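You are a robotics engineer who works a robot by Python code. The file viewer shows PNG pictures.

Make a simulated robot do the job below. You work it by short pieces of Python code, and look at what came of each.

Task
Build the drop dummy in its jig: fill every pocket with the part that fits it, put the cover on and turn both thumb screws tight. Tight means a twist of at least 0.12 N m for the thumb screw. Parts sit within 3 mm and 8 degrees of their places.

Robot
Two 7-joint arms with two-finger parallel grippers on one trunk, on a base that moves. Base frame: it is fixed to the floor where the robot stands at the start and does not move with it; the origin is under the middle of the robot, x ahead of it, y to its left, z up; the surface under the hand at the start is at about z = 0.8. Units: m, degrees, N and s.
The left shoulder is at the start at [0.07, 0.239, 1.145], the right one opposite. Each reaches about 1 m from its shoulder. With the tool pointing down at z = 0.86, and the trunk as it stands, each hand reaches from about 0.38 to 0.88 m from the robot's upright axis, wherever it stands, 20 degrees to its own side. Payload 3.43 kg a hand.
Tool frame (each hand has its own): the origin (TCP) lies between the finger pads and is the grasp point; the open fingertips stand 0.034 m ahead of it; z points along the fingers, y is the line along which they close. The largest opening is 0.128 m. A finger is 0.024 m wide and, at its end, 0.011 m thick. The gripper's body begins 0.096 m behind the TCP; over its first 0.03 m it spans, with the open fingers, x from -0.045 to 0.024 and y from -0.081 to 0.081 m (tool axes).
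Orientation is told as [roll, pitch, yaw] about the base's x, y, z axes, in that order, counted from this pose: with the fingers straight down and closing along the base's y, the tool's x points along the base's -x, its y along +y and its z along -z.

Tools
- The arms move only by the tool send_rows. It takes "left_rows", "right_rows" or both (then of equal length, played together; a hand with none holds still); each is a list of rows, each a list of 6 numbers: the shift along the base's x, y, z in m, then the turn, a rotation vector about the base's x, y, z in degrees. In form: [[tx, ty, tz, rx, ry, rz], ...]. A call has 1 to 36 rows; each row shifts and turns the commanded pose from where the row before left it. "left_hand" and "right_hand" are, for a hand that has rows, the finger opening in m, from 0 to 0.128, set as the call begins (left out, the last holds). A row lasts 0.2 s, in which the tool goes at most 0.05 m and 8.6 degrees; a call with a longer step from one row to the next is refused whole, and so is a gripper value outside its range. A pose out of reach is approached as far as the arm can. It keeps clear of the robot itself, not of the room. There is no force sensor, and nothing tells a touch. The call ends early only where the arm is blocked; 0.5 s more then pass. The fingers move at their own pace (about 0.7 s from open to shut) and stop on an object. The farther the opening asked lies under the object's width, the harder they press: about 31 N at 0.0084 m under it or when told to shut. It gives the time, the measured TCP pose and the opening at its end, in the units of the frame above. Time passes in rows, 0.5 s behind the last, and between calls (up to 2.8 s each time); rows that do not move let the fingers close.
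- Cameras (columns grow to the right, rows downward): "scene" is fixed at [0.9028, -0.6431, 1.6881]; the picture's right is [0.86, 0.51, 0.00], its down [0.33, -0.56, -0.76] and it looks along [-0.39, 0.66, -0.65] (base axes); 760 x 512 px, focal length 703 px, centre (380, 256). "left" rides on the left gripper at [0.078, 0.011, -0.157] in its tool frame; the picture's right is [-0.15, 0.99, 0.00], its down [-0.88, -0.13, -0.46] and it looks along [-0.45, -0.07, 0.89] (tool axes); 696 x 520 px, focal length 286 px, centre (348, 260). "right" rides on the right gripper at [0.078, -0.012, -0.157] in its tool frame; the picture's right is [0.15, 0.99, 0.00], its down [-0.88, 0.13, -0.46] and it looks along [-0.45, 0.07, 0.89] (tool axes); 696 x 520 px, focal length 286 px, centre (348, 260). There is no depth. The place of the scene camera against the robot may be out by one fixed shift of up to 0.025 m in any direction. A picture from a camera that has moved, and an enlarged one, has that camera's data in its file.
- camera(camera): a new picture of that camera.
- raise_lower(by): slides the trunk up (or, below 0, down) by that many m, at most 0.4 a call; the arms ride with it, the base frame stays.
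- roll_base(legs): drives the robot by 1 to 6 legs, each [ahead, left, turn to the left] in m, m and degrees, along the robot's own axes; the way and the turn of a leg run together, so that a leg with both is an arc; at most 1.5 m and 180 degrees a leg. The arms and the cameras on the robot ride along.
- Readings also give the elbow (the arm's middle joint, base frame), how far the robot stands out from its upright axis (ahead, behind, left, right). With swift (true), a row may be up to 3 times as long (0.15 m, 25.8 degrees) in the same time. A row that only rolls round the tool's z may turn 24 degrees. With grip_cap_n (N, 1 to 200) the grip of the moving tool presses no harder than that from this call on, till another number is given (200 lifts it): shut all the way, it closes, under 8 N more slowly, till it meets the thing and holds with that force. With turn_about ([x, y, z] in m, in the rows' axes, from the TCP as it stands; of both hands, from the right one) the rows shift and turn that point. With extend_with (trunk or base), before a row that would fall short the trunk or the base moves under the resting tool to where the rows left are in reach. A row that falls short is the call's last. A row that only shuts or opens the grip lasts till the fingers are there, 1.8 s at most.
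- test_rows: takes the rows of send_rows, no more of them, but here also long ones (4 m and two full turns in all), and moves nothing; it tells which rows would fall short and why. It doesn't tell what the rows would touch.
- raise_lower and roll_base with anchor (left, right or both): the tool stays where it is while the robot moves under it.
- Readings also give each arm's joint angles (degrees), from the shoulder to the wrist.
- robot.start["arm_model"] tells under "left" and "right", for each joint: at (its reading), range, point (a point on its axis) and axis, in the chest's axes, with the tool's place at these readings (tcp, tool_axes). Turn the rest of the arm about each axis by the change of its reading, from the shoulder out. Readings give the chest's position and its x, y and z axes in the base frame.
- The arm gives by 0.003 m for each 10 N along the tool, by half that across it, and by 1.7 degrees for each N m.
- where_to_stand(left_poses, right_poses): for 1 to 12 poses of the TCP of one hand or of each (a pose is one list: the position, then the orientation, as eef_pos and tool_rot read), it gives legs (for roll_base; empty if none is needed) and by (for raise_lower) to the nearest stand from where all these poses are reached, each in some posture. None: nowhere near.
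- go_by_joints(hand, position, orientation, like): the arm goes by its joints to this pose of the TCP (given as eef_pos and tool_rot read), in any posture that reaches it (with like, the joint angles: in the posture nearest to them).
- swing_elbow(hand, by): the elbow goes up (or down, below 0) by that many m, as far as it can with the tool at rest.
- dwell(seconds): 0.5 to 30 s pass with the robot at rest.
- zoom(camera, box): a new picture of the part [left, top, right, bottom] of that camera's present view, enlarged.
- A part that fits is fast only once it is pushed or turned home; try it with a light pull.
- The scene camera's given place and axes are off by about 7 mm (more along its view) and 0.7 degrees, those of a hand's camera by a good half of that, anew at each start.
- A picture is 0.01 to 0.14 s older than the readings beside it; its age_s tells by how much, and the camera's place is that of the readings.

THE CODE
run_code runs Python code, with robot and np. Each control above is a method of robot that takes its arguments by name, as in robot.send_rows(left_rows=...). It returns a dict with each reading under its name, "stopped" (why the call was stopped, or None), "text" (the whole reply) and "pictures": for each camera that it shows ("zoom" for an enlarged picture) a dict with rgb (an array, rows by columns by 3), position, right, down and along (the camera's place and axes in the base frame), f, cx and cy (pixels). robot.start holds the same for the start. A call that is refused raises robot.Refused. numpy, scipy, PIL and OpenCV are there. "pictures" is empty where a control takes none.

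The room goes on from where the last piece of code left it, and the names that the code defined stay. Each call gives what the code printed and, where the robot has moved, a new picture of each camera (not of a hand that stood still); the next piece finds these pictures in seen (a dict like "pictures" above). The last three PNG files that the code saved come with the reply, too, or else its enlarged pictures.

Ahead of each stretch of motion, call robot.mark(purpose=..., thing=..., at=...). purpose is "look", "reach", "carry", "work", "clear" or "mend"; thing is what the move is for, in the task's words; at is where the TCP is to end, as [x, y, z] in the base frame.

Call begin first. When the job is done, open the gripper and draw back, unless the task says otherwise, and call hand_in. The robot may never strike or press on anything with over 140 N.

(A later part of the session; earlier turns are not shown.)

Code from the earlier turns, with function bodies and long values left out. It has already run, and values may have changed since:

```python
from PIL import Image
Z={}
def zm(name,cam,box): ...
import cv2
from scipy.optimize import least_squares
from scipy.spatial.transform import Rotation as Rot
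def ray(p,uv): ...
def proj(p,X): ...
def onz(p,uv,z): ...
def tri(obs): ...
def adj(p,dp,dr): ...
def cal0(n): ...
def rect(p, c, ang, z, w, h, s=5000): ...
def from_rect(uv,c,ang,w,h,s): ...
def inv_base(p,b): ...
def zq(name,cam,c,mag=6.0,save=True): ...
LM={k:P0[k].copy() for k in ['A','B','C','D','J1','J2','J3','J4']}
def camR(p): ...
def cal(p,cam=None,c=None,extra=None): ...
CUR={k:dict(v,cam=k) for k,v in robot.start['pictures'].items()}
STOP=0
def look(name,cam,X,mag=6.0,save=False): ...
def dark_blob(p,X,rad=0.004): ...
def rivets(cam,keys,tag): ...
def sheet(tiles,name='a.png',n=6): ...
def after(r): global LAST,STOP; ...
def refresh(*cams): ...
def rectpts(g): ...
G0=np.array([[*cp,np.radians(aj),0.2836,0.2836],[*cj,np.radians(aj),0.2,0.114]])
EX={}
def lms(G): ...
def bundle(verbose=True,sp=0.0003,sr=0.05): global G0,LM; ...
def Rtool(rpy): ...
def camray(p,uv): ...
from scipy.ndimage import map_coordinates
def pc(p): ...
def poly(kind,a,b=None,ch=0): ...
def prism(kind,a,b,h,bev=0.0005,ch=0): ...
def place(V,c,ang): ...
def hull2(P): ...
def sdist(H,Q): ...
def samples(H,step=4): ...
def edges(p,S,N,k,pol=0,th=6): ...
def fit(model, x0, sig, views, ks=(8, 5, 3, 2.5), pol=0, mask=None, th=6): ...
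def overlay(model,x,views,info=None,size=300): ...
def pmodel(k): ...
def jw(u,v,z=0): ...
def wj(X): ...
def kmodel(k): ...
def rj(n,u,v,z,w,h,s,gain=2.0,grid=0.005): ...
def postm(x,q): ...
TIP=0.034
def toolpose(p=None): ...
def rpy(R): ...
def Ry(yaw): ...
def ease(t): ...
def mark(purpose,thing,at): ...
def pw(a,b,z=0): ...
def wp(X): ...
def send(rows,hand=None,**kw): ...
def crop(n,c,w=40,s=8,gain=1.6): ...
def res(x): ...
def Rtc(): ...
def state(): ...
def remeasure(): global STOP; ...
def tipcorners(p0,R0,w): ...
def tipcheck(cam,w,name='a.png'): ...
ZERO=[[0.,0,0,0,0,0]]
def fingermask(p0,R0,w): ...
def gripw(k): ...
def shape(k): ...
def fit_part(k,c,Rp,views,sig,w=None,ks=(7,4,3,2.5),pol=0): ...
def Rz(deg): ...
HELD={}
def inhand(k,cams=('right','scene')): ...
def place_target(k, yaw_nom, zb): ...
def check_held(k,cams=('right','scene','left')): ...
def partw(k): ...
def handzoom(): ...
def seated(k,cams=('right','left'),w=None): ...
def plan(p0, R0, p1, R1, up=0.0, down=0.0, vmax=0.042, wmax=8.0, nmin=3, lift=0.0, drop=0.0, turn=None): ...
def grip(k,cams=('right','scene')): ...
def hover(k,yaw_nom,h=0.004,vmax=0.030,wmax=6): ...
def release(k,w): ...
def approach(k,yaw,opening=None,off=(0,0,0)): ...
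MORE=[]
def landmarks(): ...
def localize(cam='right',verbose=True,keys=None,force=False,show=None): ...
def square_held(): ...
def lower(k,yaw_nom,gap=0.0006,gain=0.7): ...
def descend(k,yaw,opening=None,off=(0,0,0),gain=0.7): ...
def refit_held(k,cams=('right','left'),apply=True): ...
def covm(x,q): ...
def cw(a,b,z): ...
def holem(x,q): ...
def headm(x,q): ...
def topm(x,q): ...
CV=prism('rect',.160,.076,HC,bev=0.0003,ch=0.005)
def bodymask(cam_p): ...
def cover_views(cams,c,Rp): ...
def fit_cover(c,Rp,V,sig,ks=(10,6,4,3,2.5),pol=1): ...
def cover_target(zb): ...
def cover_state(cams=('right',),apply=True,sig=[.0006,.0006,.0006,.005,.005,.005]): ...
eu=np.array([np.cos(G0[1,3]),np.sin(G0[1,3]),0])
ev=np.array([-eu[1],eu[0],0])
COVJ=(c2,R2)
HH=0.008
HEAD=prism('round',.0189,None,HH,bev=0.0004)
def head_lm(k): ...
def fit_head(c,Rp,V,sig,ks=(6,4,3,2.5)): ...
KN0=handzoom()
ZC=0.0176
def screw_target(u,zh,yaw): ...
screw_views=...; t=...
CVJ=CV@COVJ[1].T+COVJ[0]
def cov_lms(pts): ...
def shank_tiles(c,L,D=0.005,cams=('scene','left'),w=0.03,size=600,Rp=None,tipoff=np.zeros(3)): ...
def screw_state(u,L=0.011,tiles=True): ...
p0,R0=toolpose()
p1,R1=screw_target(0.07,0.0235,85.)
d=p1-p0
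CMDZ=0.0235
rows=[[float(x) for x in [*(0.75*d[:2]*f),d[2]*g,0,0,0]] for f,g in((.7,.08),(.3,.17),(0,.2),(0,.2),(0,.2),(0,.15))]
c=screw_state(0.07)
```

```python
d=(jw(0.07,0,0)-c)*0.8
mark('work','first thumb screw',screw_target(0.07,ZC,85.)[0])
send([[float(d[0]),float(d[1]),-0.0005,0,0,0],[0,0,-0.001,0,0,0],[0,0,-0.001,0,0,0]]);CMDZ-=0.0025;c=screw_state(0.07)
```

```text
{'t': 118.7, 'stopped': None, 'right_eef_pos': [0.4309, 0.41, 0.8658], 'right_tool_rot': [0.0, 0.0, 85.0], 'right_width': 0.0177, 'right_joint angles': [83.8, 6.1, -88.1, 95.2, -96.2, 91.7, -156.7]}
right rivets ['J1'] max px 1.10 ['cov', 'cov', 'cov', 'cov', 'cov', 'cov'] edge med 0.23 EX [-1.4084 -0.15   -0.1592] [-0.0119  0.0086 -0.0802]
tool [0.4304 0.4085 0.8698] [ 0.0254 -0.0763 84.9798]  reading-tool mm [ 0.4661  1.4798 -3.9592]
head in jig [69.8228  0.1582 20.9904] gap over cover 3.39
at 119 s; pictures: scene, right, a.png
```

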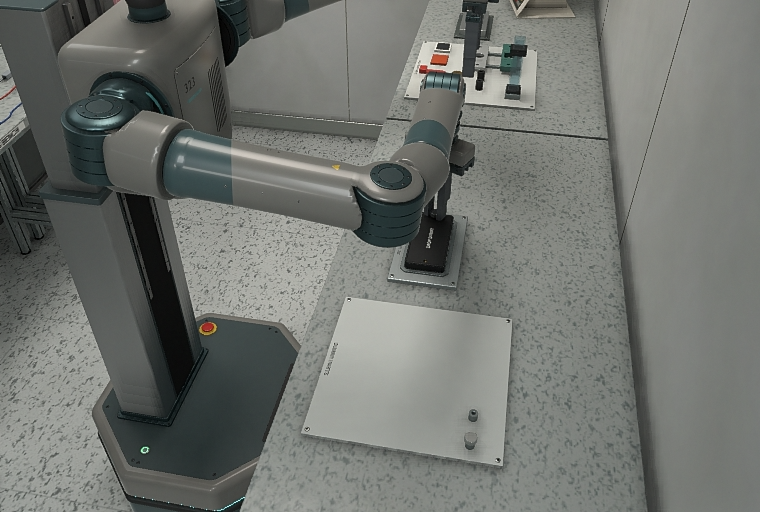

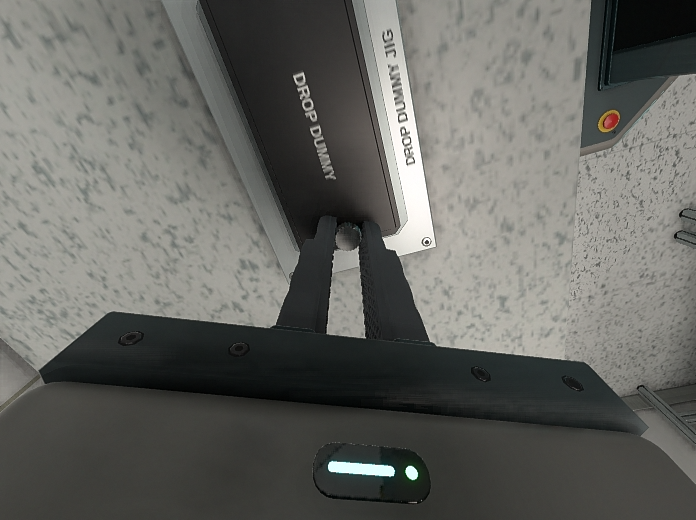

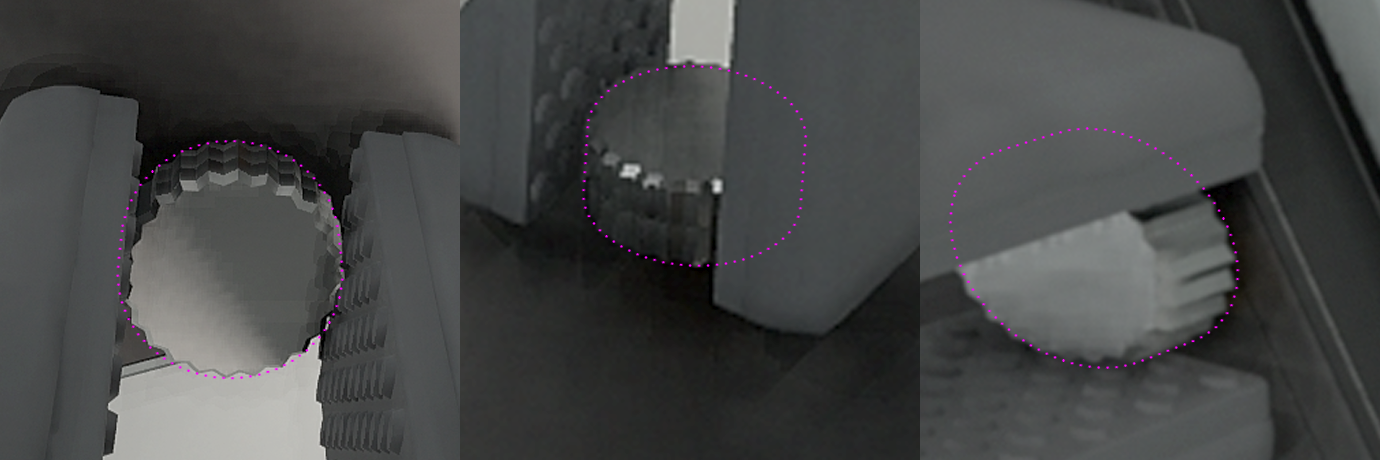

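```python
send([[0,0,-0.001,0,0,0],[0,0,-0.001,0,0,0],[0,0,-0.0005,0,0,0]]);CMDZ-=0.0025;c=screw_state(0.07);print('cmd',CMDZ)
KN1=handzoom();Image.fromarray(np.hstack([KN0,KN1])).save('b.png')
```

```text
{'t': 119.5, 'stopped': None, 'right_eef_pos': [0.431, 0.41, 0.8657], 'right_tool_rot': [0.1, 0.0, 85.0], 'right_width': 0.0177, 'right_joint angles': [83.8, 6.1, -88.1, 95.2, -96.3, 91.6, -156.7]}
right rivets ['J1'] max px 0.84 ['cov', 'cov', 'cov', 'cov', 'cov', 'cov'] edge med 0.11 EX [-1.4812  0.0672 -0.532 ] [-0.0132  0.0007 -0.0261]
tool [0.4305 0.4087 0.8693] [ 0.025  -0.1303 85.0284]  reading-tool mm [ 0.4891  1.3243 -3.5595]
head in jig [69.9739  0.0208 20.4909] gap over cover 2.89
cmd 0.018500000000000003
at 120 s; pictures: scene, a.png, b.png
```

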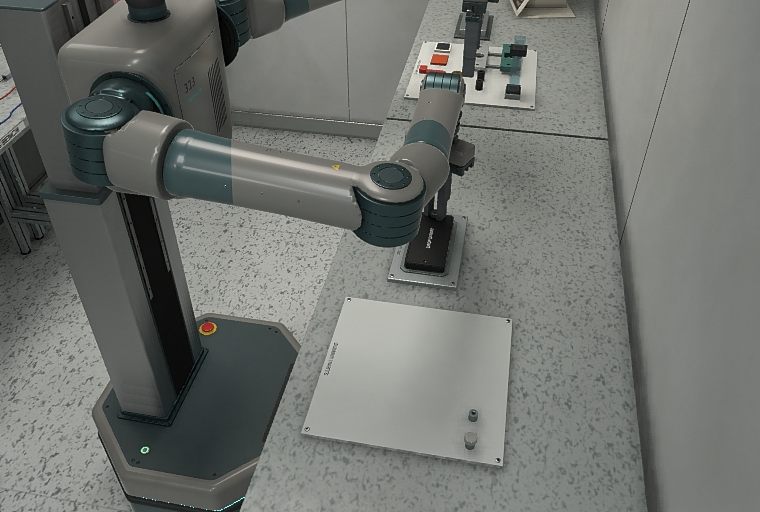

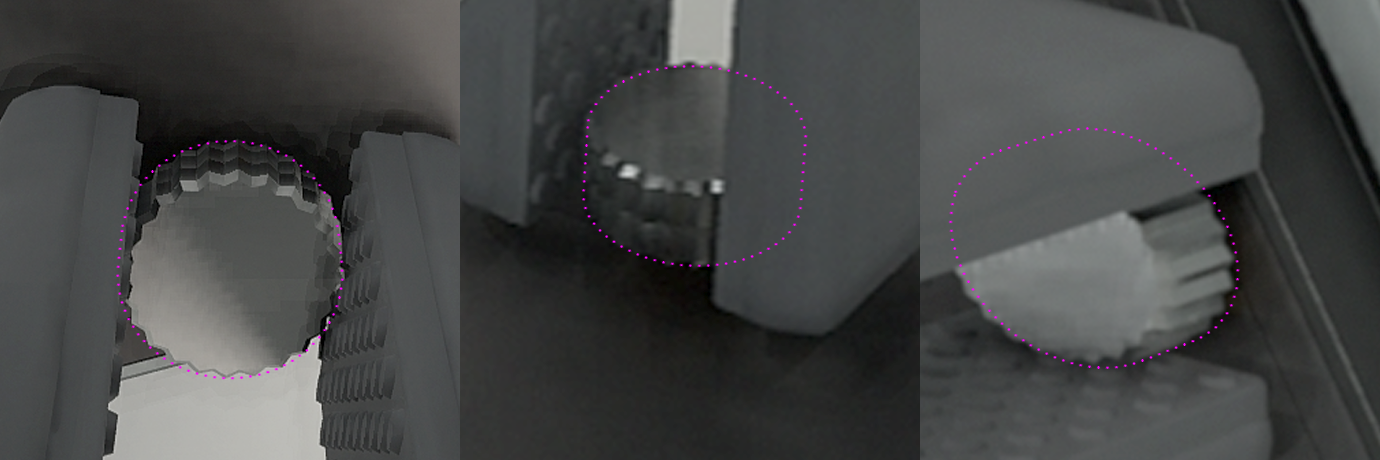

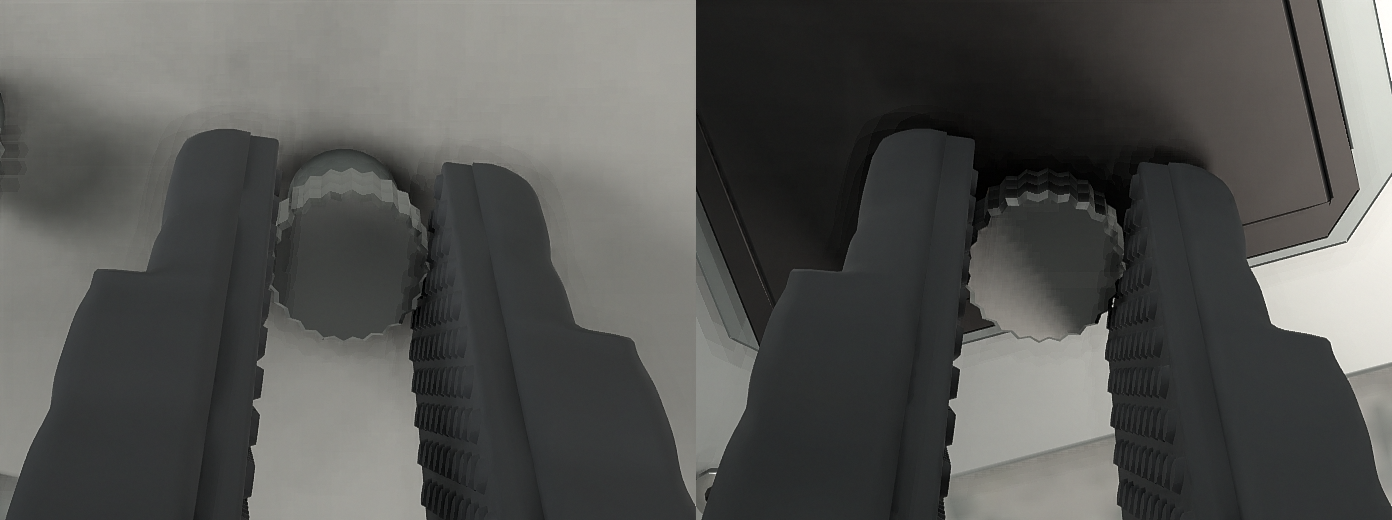

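```python
def roll_rows(deg,wmax=22.):
    n=int(np.ceil(abs(deg)/wmax))
    while True:
        i=np.arange(n)+.5;v=np.minimum(1,np.minimum(i/1.2,(n-i)/1.5));v=v/v.sum()*deg
        if np.abs(v).max()<=wmax: break
        n+=1
    return [[0.,0,0,0,0,float(a)] for a in v]
rows=roll_rows(-320);t=robot.test_rows(right_rows=rows)['text'];print(t,len(rows))
if 'every row' in t:
    send(rows);c=screw_state(0.07);KN2=handzoom();Image.fromarray(np.hstack([KN1,KN2])).save('b.png')
```

```text
every row is in reach 16
{'t': 123.3, 'stopped': None, 'right_eef_pos': [0.4328, 0.4107, 0.8652], 'right_tool_rot': [0.2, -0.1, 125.2], 'right_width': 0.0177, 'right_joint angles': [77.4, 5.5, -80.2, 95.0, -101.9, 99.2, 161.4]}
right rivets ['J3'] max px 4.86 ['cov', 'cov', 'cov', 'cov', 'cov', 'cov', 'cov'] edge med 0.12 EX [-1.9802  0.1725  0.2838] [ 0.0148 -0.001   0.4534]
tool [0.4306 0.4086 0.8688] [  0.1192  -0.1663 125.8427]  reading-tool mm [ 2.2041  2.1244 -3.6416]
head in jig [69.9264  0.1603 20.0731] gap over cover 2.47
at 123 s; pictures: scene, right, a.png, b.png
```

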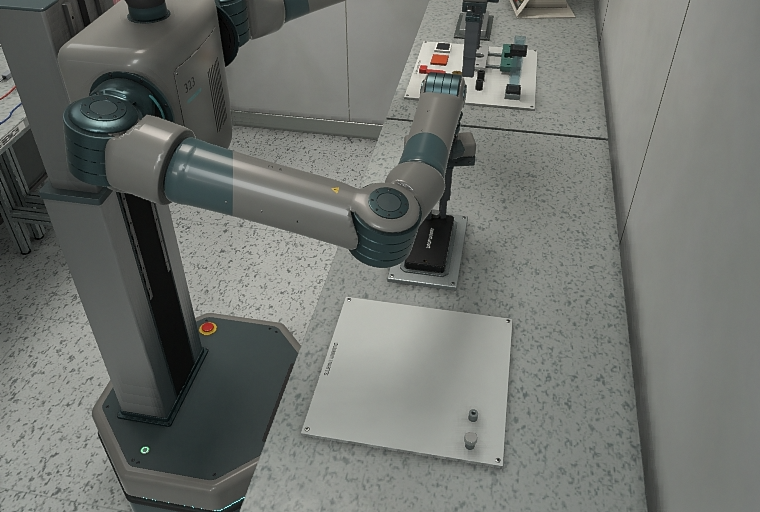

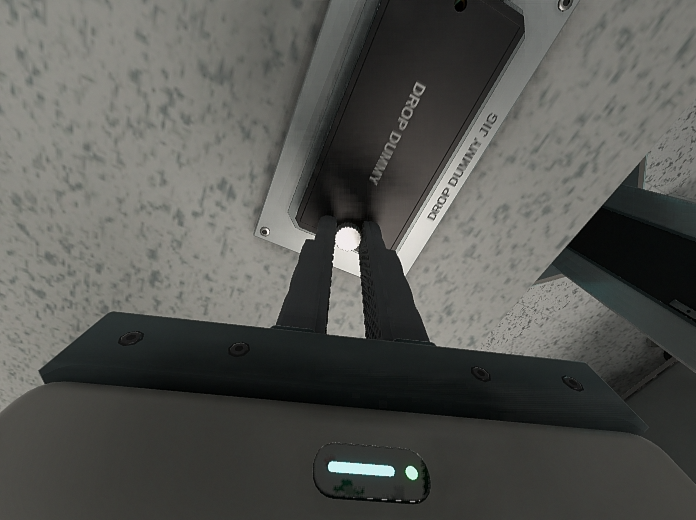

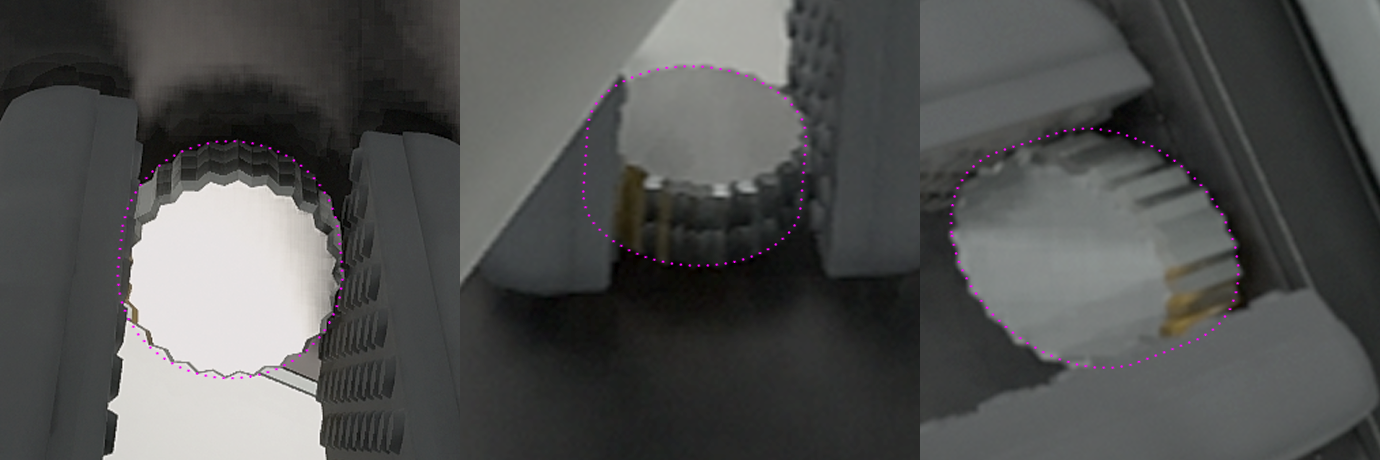

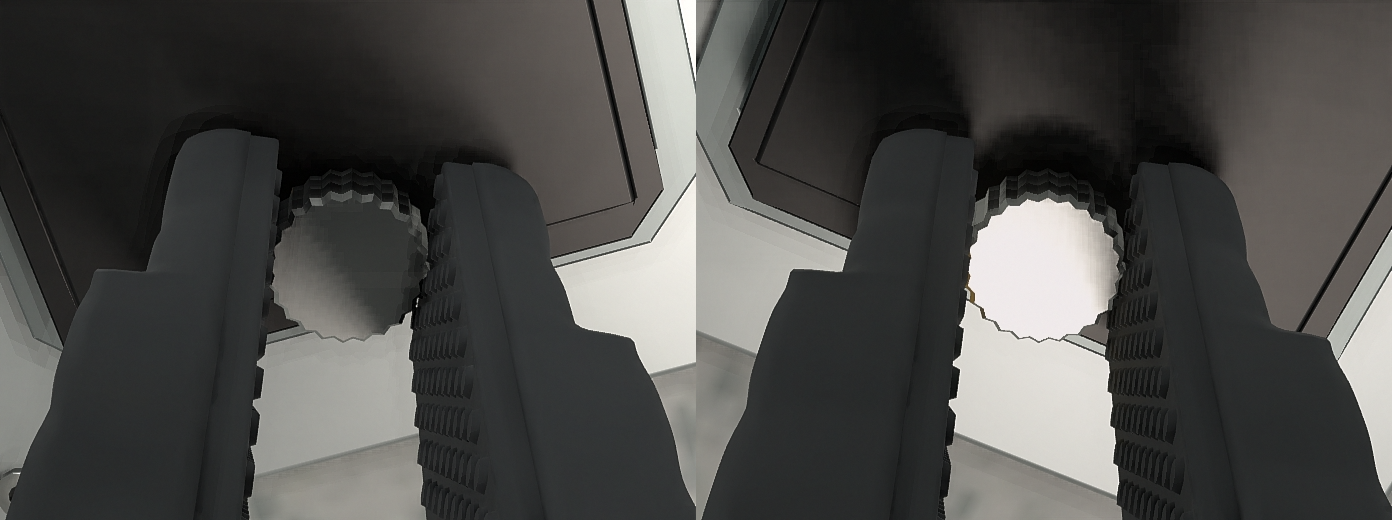

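```python
def platem(x,q): return [[hull2(proj(q,place(prism('rect',x[2],x[3],0.010,bev=x[5]),jw(x[0],x[1],x[4]-0.010),G0[1,3])))]]
print([n for n in Z if n.startswith('r1')][:30])
# top face of the nest ring and of the plate, from views taken before
Vp=[Z[n] for n in('r1_J1','r1_J2','r1_J3','r1_J4','r8_J2','r8_J4','r12_J1','r12_J3') if n in Z]
def topface(x,q):
    P=poly('rect',x[2],x[3]);return [[hull2(proj(q,place(np.c_[P,np.zeros(4)],jw(x[0],x[1],x[4]),G0[1,3])))]]
ims=[]
for p in(look('r_pl1','right',jw(.09,-.045,0),mag=3),look('r_pl2','right',jw(0,.05,0),mag=2.5)):
    ims.append(p['rgb'])
Image.fromarray(np.hstack(ims)).save('a.png')
o=localize(keys=['J2'],verbose=True)
print(proj(cal(CUR['right']),np.array([LM[k] for k in('J1','J2','J3','J4')])))
```

```text
['r1_A', 'r1_B', 'r1_C', 'r1_D', 'r1_J2', 'r1_J4', 'r1_jig', 'r1_J1', 'r1_J3', 'r1_bat', 'r1_hex', 'r1_big', 'r1_rec', 'r1_bar', 'r1_small', 'r1_jigA', 'r1_jigB', 'r1_cover', 'r1_s1', 'r1_s2', 'r10_A', 'r10_C', 'r10_J2', 'r10_J4', 'r11_A', 'r11_C', 'r11_J2', 'r11_J4', 'r11_held', 'r12_C']
right rivets [] max px -1.00 ['cov', 'cov', 'cov', 'cov', 'cov', 'cov', 'cov'] edge med 0.90 EX [-0.7373 -1.9096 -2.6511] [-0.0163 -0.0027 -0.7864]
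[[ 394.7861  284.6591]
 [ 567.8284    3.5344]
 [ 266.4424  234.0839]
 [ 389.2508 -121.8043]]
at 123 s; pictures: a.png
```

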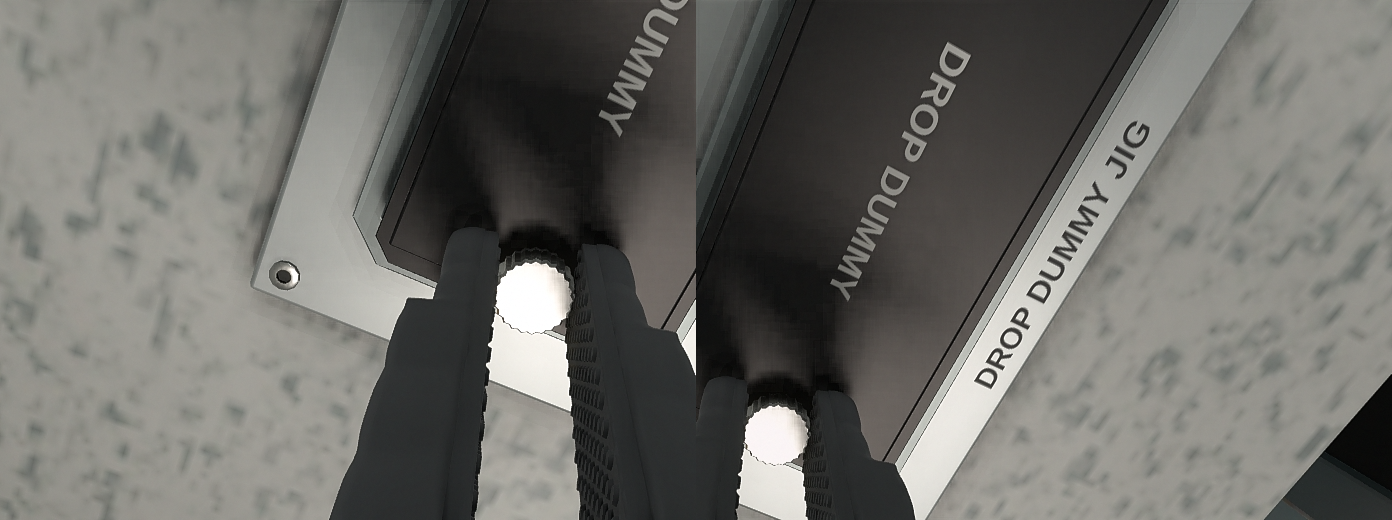

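```python
def ortho(p,c,w,h,s=10000,q=None):
    return cv2.cvtColor(rect(pc(p) if q is None else q,c,np.degrees(G0[1,3]),c[2],w,h,s),cv2.COLOR_RGB2GRAY).astype(np.float32)
Image.fromarray(rj('r1_jig',0,.054,-0.0013,.12,.02,10000,gain=1)).save('c.png')
TXT={f'T{i}':jw(u,.0555,-0.0013) for i,u in enumerate((-.026,0,.026))}
TPL={k:ortho(Z['r1_jig'],c,.022,.009) for k,c in TXT.items()}
def text_obs(cam):
    obs=[];q=cal(CUR[cam])
    for k,c in TXT.items():
        if (c-q['position'])@q['along']<0.05: continue
        uv=proj(q,c)
        if not(20<uv[0]<676 and 15<uv[1]<300): continue
        p=look(f'{cam[0]}{STOP}_{k}',cam,c,mag=5);qq=cal(p);im=ortho(p,c,.030,.017,q=qq)
        R=cv2.matchTemplate(im,TPL[k],cv2.TM_CCOEFF_NORMED);y,x=np.unravel_index(R.argmax(),R.shape)
        if R.max()<0.8 or not(0<x<R.shape[1]-1 and 0<y<R.shape[0]-1): continue
        dx=.5*(R[y,x-1]-R[y,x+1])/(R[y,x-1]-2*R[y,x]+R[y,x+1]);dy=.5*(R[y-1,x]-R[y+1,x])/(R[y-1,x]-2*R[y,x]+R[y+1,x])
        X=c+eu*(x+dx-(R.shape[1]-1)/2)/1e4-ev*(y+dy-(R.shape[0]-1)/2)/1e4
        obs.append((p,k,proj(qq,X)))
    return obs
def loc2(cam='right',verbose=True):
    global MORE
    old=list(MORE);MORE[:]=[];obs=localize(cam,verbose=False);MORE[:]=old
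    obs=obs+text_obs(cam);L={**LM,**TXT}
    def res(d):
        e=d*1e-3;return np.concatenate([(proj(cal(p,extra=e),L[k])-uv)/(0.4 if k in LM else 0.7) for p,k,uv in obs]+[e[:3]/0.0015,e[3:]/np.radians(0.04)])
    s=least_squares(res,np.zeros(6),loss='soft_l1',f_scale=2);EX[(cam,STOP)]=s.x*1e-3
    if verbose: print(cam,[k for _,k,_ in obs],'res',np.round(s.fun[:-6],1),'EX',s.x[:3],np.degrees(s.x[3:]*1e-3))
    return obs
def head_fit(c0,cams=('right','scene','left'),name='a.png'):
    V=[look(f'{cam[0]}{STOP}_scr',cam,c0+[0,0,.004]) for cam in cams]
    c2,R2,x,info,t=fit_head(c0,np.eye(3),V,[.001,.001,.001,1e-5,1e-5,1e-5],ks=(6,4,3,2.5));j=wj(c2)
    print('head fit',j*1000,'gap %.2f'%((j[2]-ZC)*1000),info['med']);sheet(t,name,3);return c2
loc2();loc2('left');p0,R0=state();c=p0+R0@HELD['t'];print('by grip',wj(c)*1000)
c2=head_fit(c)
V=[look(f'r{STOP}_c{i}','right',jw(a,b,.0176)) for i,(a,b) in enumerate(((.07,-.03),(.02,.035),(.02,-.035),(-.02,.035),(-.02,-.035),(-.06,.03)))]
cc2,R2,x,info,t=fit_cover(*COVJ,V,[.001,.001,.0003,.001,.001,.01]);print('cover',wj(cc2)*1000,Rot.from_matrix(Rz(-np.degrees(G0[1,3]))@R2).as_rotvec(degrees=True),info['med'])
```

```text
right ['J3', 'T0', 'T1', 'T2'] res [ 0.3  1.  -0.3 -0.5 -0.2 -0.5 -0.  -0.7] EX [-1.7227  0.1423  0.22  ] [ 0.0182 -0.0062  0.1747]
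left ['J1', 'J3', 'T0', 'T1', 'T2'] res [ 0.7  0.3  0.2 -0.6 -0.8  0.2 -0.6  0.2 -0.3  0.1] EX [-0.0963  1.0104  1.734 ] [-0.0266 -0.0008  0.002 ]
tool [0.4311 0.4088 0.8688] [  0.113   -0.1661 125.564 ]  reading-tool mm [ 1.6691  1.8852 -3.5763]
by grip [69.9769 -0.4282 20.0077]
head fit [69.7556 -0.3838 20.118 ] gap 2.52 0.5526540085117831
cover [ 0.1271 -0.1376  2.5671] [ 0.0268 -0.0194 -0.3426] 0.032957787801599636
at 123 s; pictures: c.png, a.png
```

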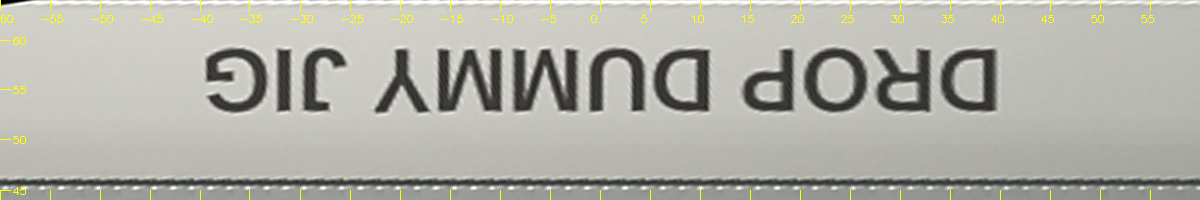

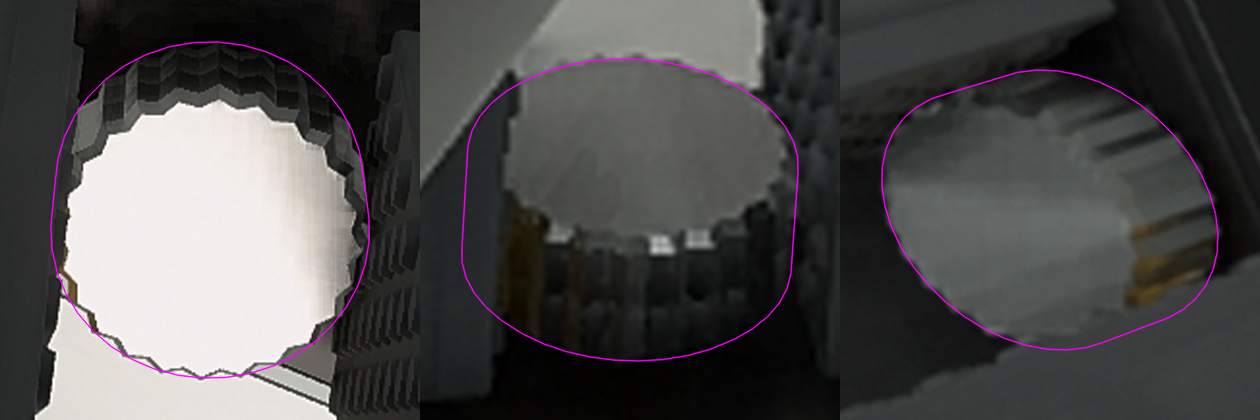

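```python
rows=ZERO+roll_rows(322,23.5);t=robot.test_rows(right_rows=rows)['text'];print(t,len(rows))
if 'every row' in t:
    send(rows,hand=0.026);loc2();loc2('left',False);p0,R0=state();print('tips in jig',wj(p0+R0[:,2]*TIP)*1000)
    c2=head_fit(c2)
```

```text
every row is in reach 16
{'t': 127.4, 'stopped': None, 'right_eef_pos': [0.4323, 0.4085, 0.8645], 'right_tool_rot': [0.3, 0.3, 87.5], 'right_width': 0.0256, 'right_joint angles': [87.0, 6.0, -92.5, 94.9, -93.1, 87.5, -159.1]}
right ['J1', 'T0', 'T1', 'T2'] res [-1.   0.   0.8 -0.3  0.5  0.1  0.3  0.2] EX [-1.2906 -0.7143 -0.1783] [-0.0134 -0.0005 -0.0666]
tool [0.4304 0.4084 0.8679] [ 0.2955  0.1679 87.4409]  reading-tool mm [ 1.9495  0.1193 -3.3652]
tips in jig [69.5865  0.6269 19.6439]
head fit [69.6847 -0.3349 20.1435] gap 2.54 0.5745569962913498
at 127 s; pictures: scene, right, a.png
```

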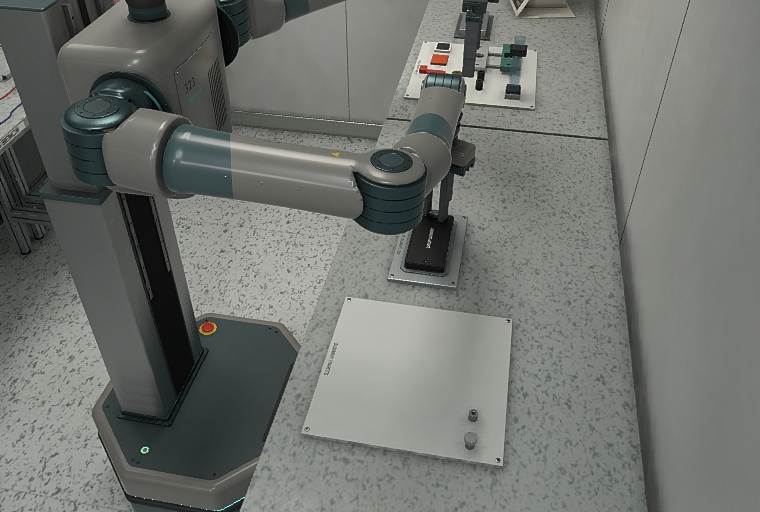

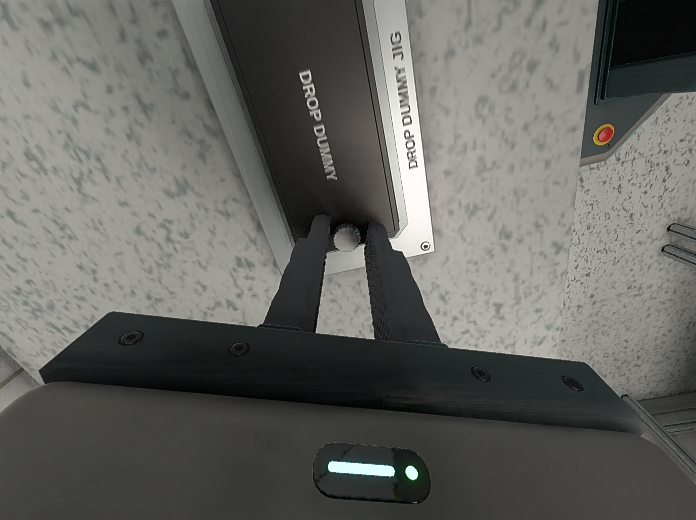

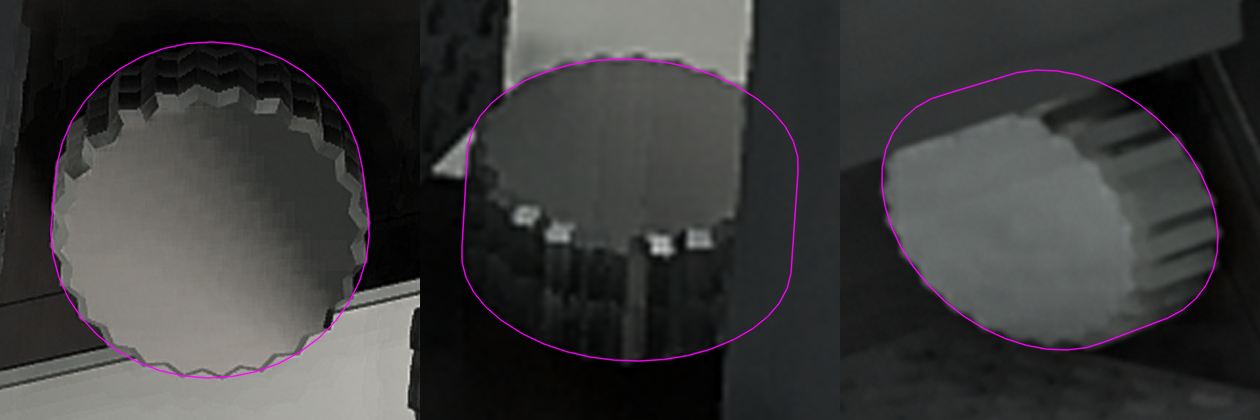

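```python
def turn(deg,hand=0.012,shift=None,u=0.07):
    rows=([[float(shift[0]),float(shift[1]),float(shift[2]),0,0,0]] if shift is not None else [])+ZERO+roll_rows(-deg,23.5)
    t=robot.test_rows(right_rows=rows)['text']
    if 'every row' not in t: print(t);return
    send(rows,hand=hand);loc2();loc2('left',False);p0,R0=state();print('tips in jig',wj(p0+R0[:,2]*TIP)*1000)
def rewind(deg,hand=0.026):
    rows=ZERO+roll_rows(deg,23.5);t=robot.test_rows(right_rows=rows)['text']
    if 'every row' not in t: print(t);return
    send(rows,hand=hand);loc2();loc2('left',False);p0,R0=state();print('tips in jig',wj(p0+R0[:,2]*TIP)*1000)
turn(322,shift=-ev*0.0005);c2=head_fit(c2-[0,0,.0005])
```

```text
{'t': 131.7, 'stopped': None, 'right_eef_pos': [0.4321, 0.4091, 0.8642], 'right_tool_rot': [0.2, 0.1, 125.2], 'right_width': 0.0178, 'right_joint angles': [78.0, 5.4, -81.2, 94.8, -101.5, 98.6, 161.8]}
right ['J3', 'T0', 'T1', 'T2'] res [ 0.3  0.9 -0.5 -0.6 -0.1 -0.5  0.1 -0.5] EX [-2.102  -0.573  -0.5285] [ 0.0158 -0.005   0.1769]
tool [0.4312 0.4086 0.8672] [  0.0821   0.2192 125.4341]  reading-tool mm [ 0.8598  0.4628 -3.0017]
tips in jig [69.4243 -0.487  18.9802]
head fit [69.7239 -0.3872 19.4892] gap 1.89 0.5348819375591732
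at 132 s; pictures: scene, right, a.png
```

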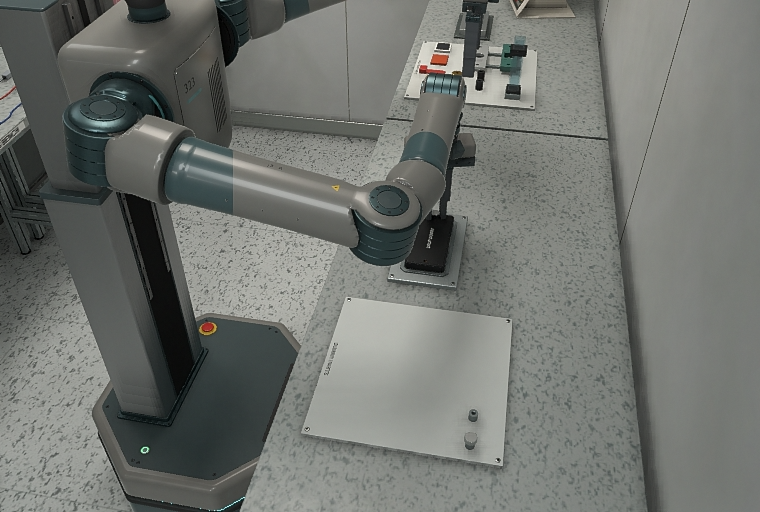

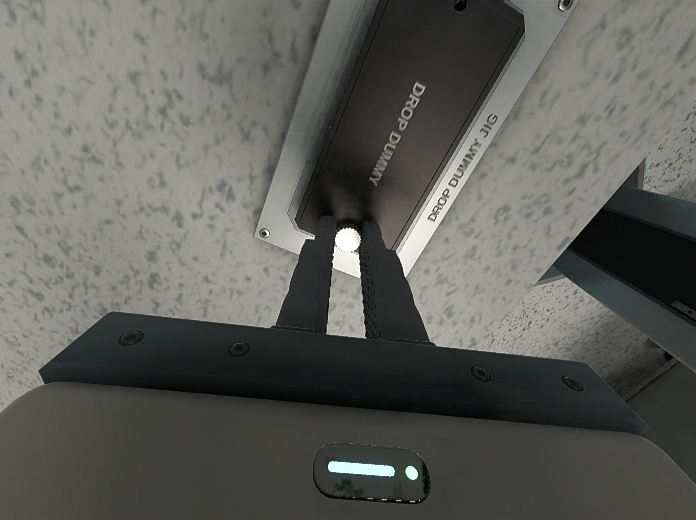

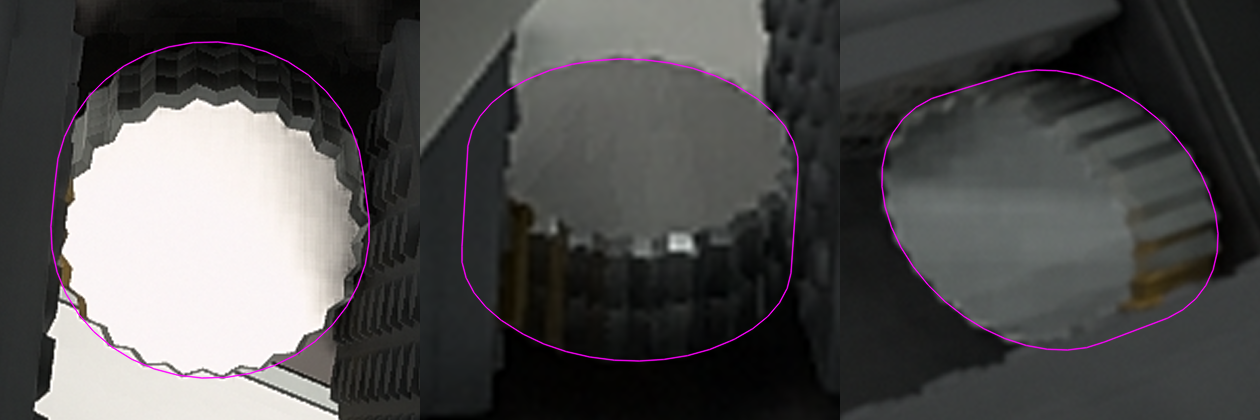

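```python
def knurl(c,N=None,show=False):
    p=look(f'r{STOP}_kn','right',c+[0,0,.006]);q=pc(p);p0,R0=toolpose();yaw=rpy(R0)[2]
    g=p['rgb'].astype(float).mean(2);a=np.radians(np.r_[np.arange(-50,50,.5),np.arange(130,230,.5)]);out={}
    th=a+np.radians(yaw);prof=0
    for r_ in(.0083,.0085,.0087,.0089):
        uv=proj(q,c+[0,0,HH]+r_*np.c_[np.cos(th),np.sin(th),0*th])-.5;prof=prof+np.log(map_coordinates(g,[uv[:,1],uv[:,0]],order=1)+20)
    from scipy.ndimage import uniform_filter1d
    res=[]
    for sl in(slice(0,200),slice(200,400)):
        y=prof[sl]-uniform_filter1d(prof[sl],30);w=np.hanning(200)
        if N is None: print([(n,round(abs((y*w*np.exp(1j*n*a[sl])).sum()),1)) for n in range(18,32,2)])
        z=(y*w*np.exp(1j*(N or 24)*a[sl])).sum();res.append((round(np.degrees(np.angle(z))/(N or 24),2),round(abs(z),1)))
    print('knurl phase in tool (deg, strength)',res,'tool yaw %.2f'%yaw);return res
knurl(c2)
rewind(322);c2=head_fit(c2);knurl(c2,24)
turn(322);c2=head_fit(c2-[0,0,.0006]);knurl(c2,24)
```

```text
[(18, np.float64(2.5)), (20, np.float64(3.6)), (22, np.float64(15.2)), (24, np.float64(24.6)), (26, np.float64(23.9)), (28, np.float64(14.1)), (30, np.float64(4.0))]
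[(18, np.float64(5.5)), (20, np.float64(20.0)), (22, np.float64(40.3)), (24, np.float64(49.9)), (26, np.float64(41.4)), (28, np.float64(22.6)), (30, np.float64(8.2))]
knurl phase in tool (deg, strength) [(np.float64(-1.97), np.float64(24.6)), (np.float64(-2.05), np.float64(49.9))] tool yaw 125.43
{'t': 135.7, 'stopped': None, 'right_eef_pos': [0.4323, 0.4091, 0.8642], 'right_tool_rot': [0.3, 0.4, 87.0], 'right_width': 0.0257, 'right_joint angles': [87.2, 6.0, -92.8, 94.7, -92.8, 87.2, -158.9]}
right ['J1', 'T0', 'T1', 'T2'] res [-1.2  0.1  1.1 -0.2  0.5  0.   0.3 -0. ] EX [-1.6119 -0.3692 -0.1444] [-0.0134 -0.0001 -0.1014]
tool [0.4313 0.4087 0.8673] [ 0.2953  0.2637 87.0141]  reading-tool mm [ 1.0081  0.3674 -3.0706]
tips in jig [69.5572 -0.3564 19.0495]
head fit [69.7491 -0.2925 19.4254] gap 1.83 0.6223205879381603
knurl phase in tool (deg, strength) [(np.float64(6.45), np.float64(10.7)), (np.float64(-4.89), np.float64(25.9))] tool yaw 87.01
{'t': 139.8, 'stopped': None, 'right_eef_pos': [0.4322, 0.4094, 0.8638], 'right_tool_rot': [0.4, 0.0, 125.2], 'right_width': 0.0175, 'right_joint angles': [77.5, 5.4, -81.0, 94.6, -101.8, 98.7, 161.4]}
right ['J3', 'T0', 'T1', 'T2'] res [ 0.3  0.9 -0.4 -0.5 -0.1 -0.5  0.1 -0.5] EX [-2.5807 -0.8908  0.3016] [ 0.0147 -0.0038  0.1455]
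tool [0.4313 0.4088 0.867 ] [  0.3043   0.0518 125.4331]  reading-tool mm [ 0.8772  0.5599 -3.2019]
tips in jig [69.6472 -0.4776 18.7806]
head fit [69.6168 -0.3753 18.891 ] gap 1.29 0.6010972991151942
knurl phase in tool (deg, strength) [(np.float64(6.24), np.float64(5.1)), (np.float64(-6.77), np.float64(31.7))] tool yaw 125.43
at 140 s; pictures: scene, a.png
```

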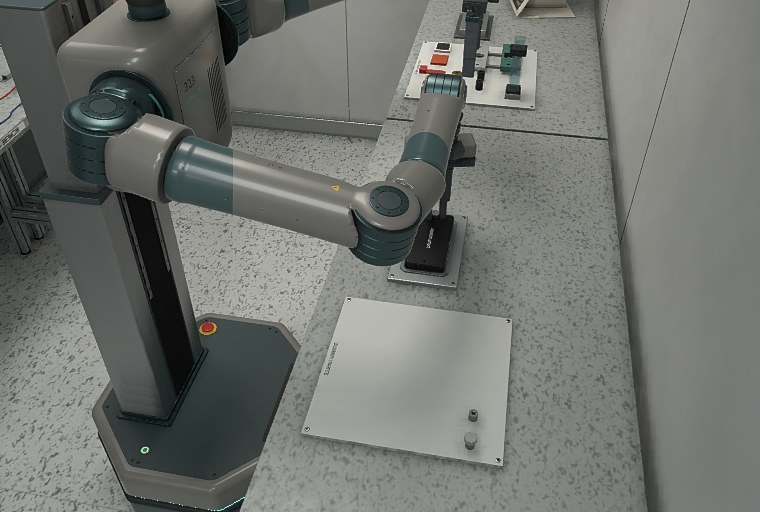

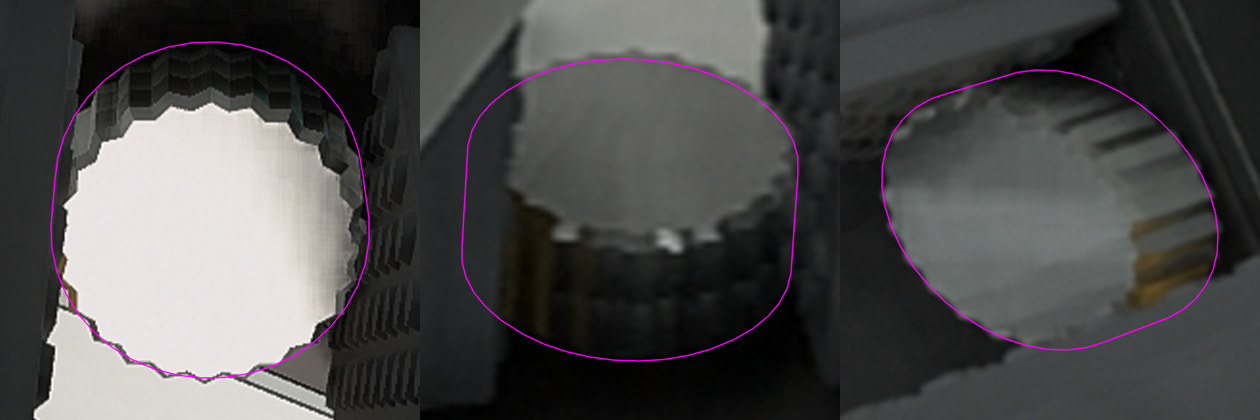

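```python
rewind(322);c2=head_fit(c2);knurl(c2,24);K_a=handzoom()
turn(322);c2=head_fit(c2-[0,0,.0006]);knurl(c2,24);K_b=handzoom()
Image.fromarray((255*(np.hstack([K_a,K_b])/255.)**0.6).astype(np.uint8)).save('b.png')
```

```text
{'t': 143.9, 'stopped': None, 'right_eef_pos': [0.432, 0.4088, 0.8644], 'right_tool_rot': [0.4, 0.1, 87.3], 'right_width': 0.0254, 'right_joint angles': [87.1, 6.0, -93.0, 94.8, -93.0, 87.0, -159.0]}
right ['J1', 'T0', 'T1', 'T2'] res [-0.8  0.1  0.7 -0.1  0.4 -0.1  0.3 -0.1] EX [-2.6545 -0.969   0.5247] [-0.0099  0.0033 -0.0529]
tool [0.4309 0.4084 0.8675] [ 0.2802  0.2516 87.171 ]  reading-tool mm [ 1.1187  0.3591 -3.0527]
tips in jig [69.42    0.1162 19.2316]
head fit [69.8926 -0.3138 18.6744] gap 1.07 0.6402298083530489
knurl phase in tool (deg, strength) [(np.float64(0.81), np.float64(8.6)), (np.float64(3.14), np.float64(24.4))] tool yaw 87.17
{'t': 147.9, 'stopped': None, 'right_eef_pos': [0.4323, 0.4092, 0.8639], 'right_tool_rot': [0.4, 0.1, 125.1], 'right_width': 0.0174, 'right_joint angles': [78.0, 5.5, -81.6, 94.6, -101.3, 98.1, 161.7]}
right ['J3', 'T0', 'T1', 'T2'] res [ 0.3  0.8 -0.2 -0.6 -0.1 -0.4 -0.1 -0.4] EX [-1.2882 -1.861   0.0001] [ 0.0099 -0.0052  0.1129]
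tool [0.4314 0.4086 0.867 ] [  0.2551  -0.0091 125.2584]  reading-tool mm [ 0.9016  0.5577 -3.0727]
tips in jig [69.4788 -0.5016 18.7512]
head fit [69.9398 -0.5118 18.0577] gap 0.46 0.5795455078749634
knurl phase in tool (deg, strength) [(np.float64(2.27), np.float64(2.7)), (np.float64(-0.31), np.float64(24.8))] tool yaw 125.26
at 148 s; pictures: scene, a.png, b.png
```

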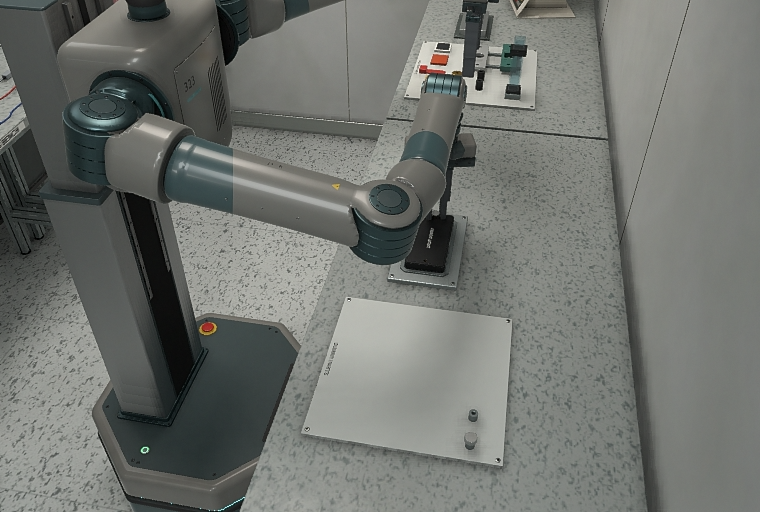

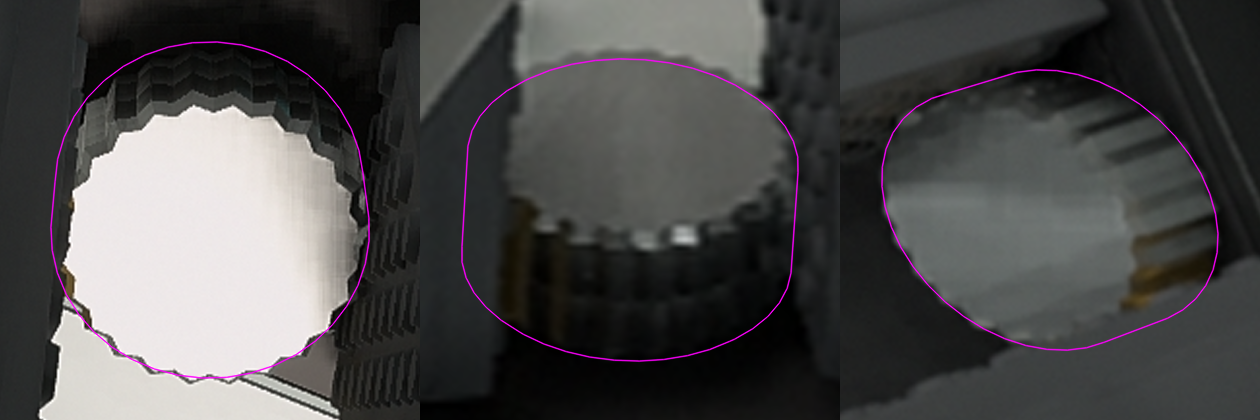

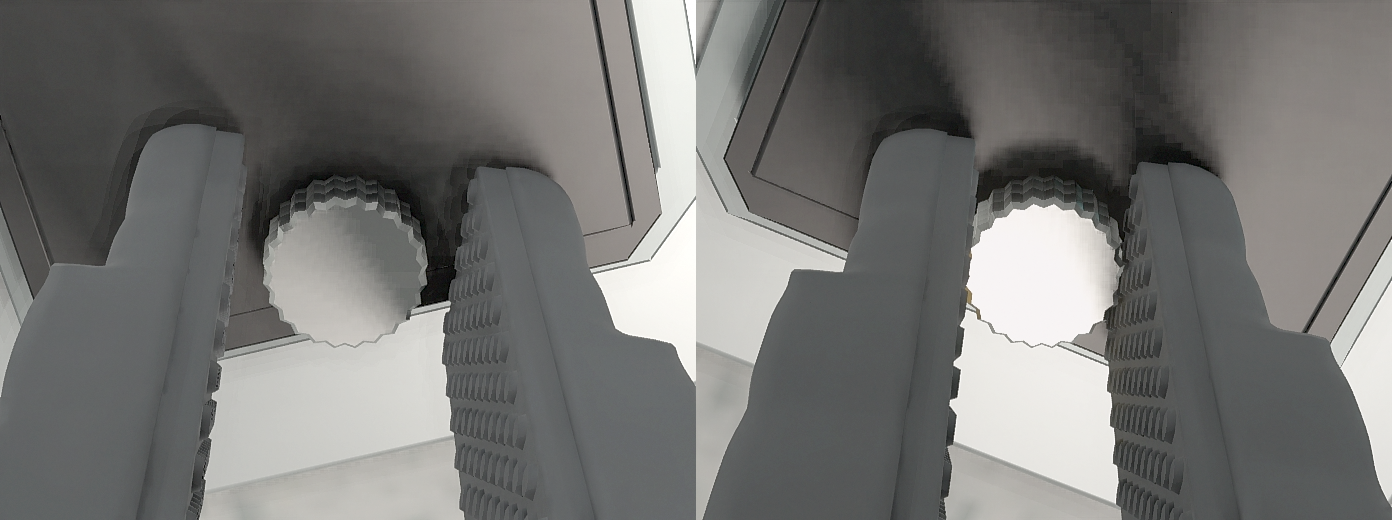

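```python
rewind(322);c2=head_fit(c2);knurl(c2,24);K_a=handzoom()
turn(322);c2=head_fit(c2-[0,0,.0004]);knurl(c2,24);K_b=handzoom()
Image.fromarray((255*(np.hstack([K_a,K_b])/255.)**0.6).astype(np.uint8)).save('b.png')
```

```text
{'t': 152.0, 'stopped': None, 'right_eef_pos': [0.4321, 0.4095, 0.8642], 'right_tool_rot': [0.3, 0.3, 87.5], 'right_width': 0.0253, 'right_joint angles': [87.1, 5.9, -93.1, 94.6, -93.0, 86.9, -159.3]}
right ['J1', 'T0', 'T1', 'T2'] res [-1.4  0.2  1.2 -0.2  0.6 -0.   0.4 -0.1] EX [-0.7297  0.5786  0.2725] [-0.0116 -0.0019 -0.1541]
tool [0.4309 0.4093 0.8673] [ 0.2534  0.2406 87.4173]  reading-tool mm [ 1.1577  0.2202 -3.1097]
tips in jig [70.191  -0.2354 19.0885]
head fit [70.0608 -0.2255 17.9301] gap 0.33 0.5639641351577829
knurl phase in tool (deg, strength) [(np.float64(-6.7), np.float64(6.6)), (np.float64(-4.28), np.float64(26.4))] tool yaw 87.42
{'t': 156.5, 'stopped': None, 'right_eef_pos': [0.4323, 0.409, 0.8645], 'right_tool_rot': [0.4, 0.1, 125.5], 'right_width': 0.0178, 'right_joint angles': [78.3, 5.5, -81.8, 94.6, -101.1, 98.0, 161.3]}
right ['J3', 'T0', 'T1', 'T2'] res [ 0.2  0.4 -0.1 -0.4 -0.2 -0.2 -0.1 -0.3] EX [-1.6655 -1.0383 -0.8903] [ 0.0049 -0.0015  0.0439]
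tool [0.4315 0.4085 0.8676] [  0.3249   0.0952 125.5165]  reading-tool mm [ 0.8254  0.5148 -3.0563]
tips in jig [69.2338 -0.4994 19.3351]
head fit [69.6956 -0.5952 17.5635] gap -0.04 0.6256195429562024
knurl phase in tool (deg, strength) [(np.float64(4.97), np.float64(17.3)), (np.float64(1.43), np.float64(34.5))] tool yaw 125.52
at 157 s; pictures: scene, a.png, b.png
```

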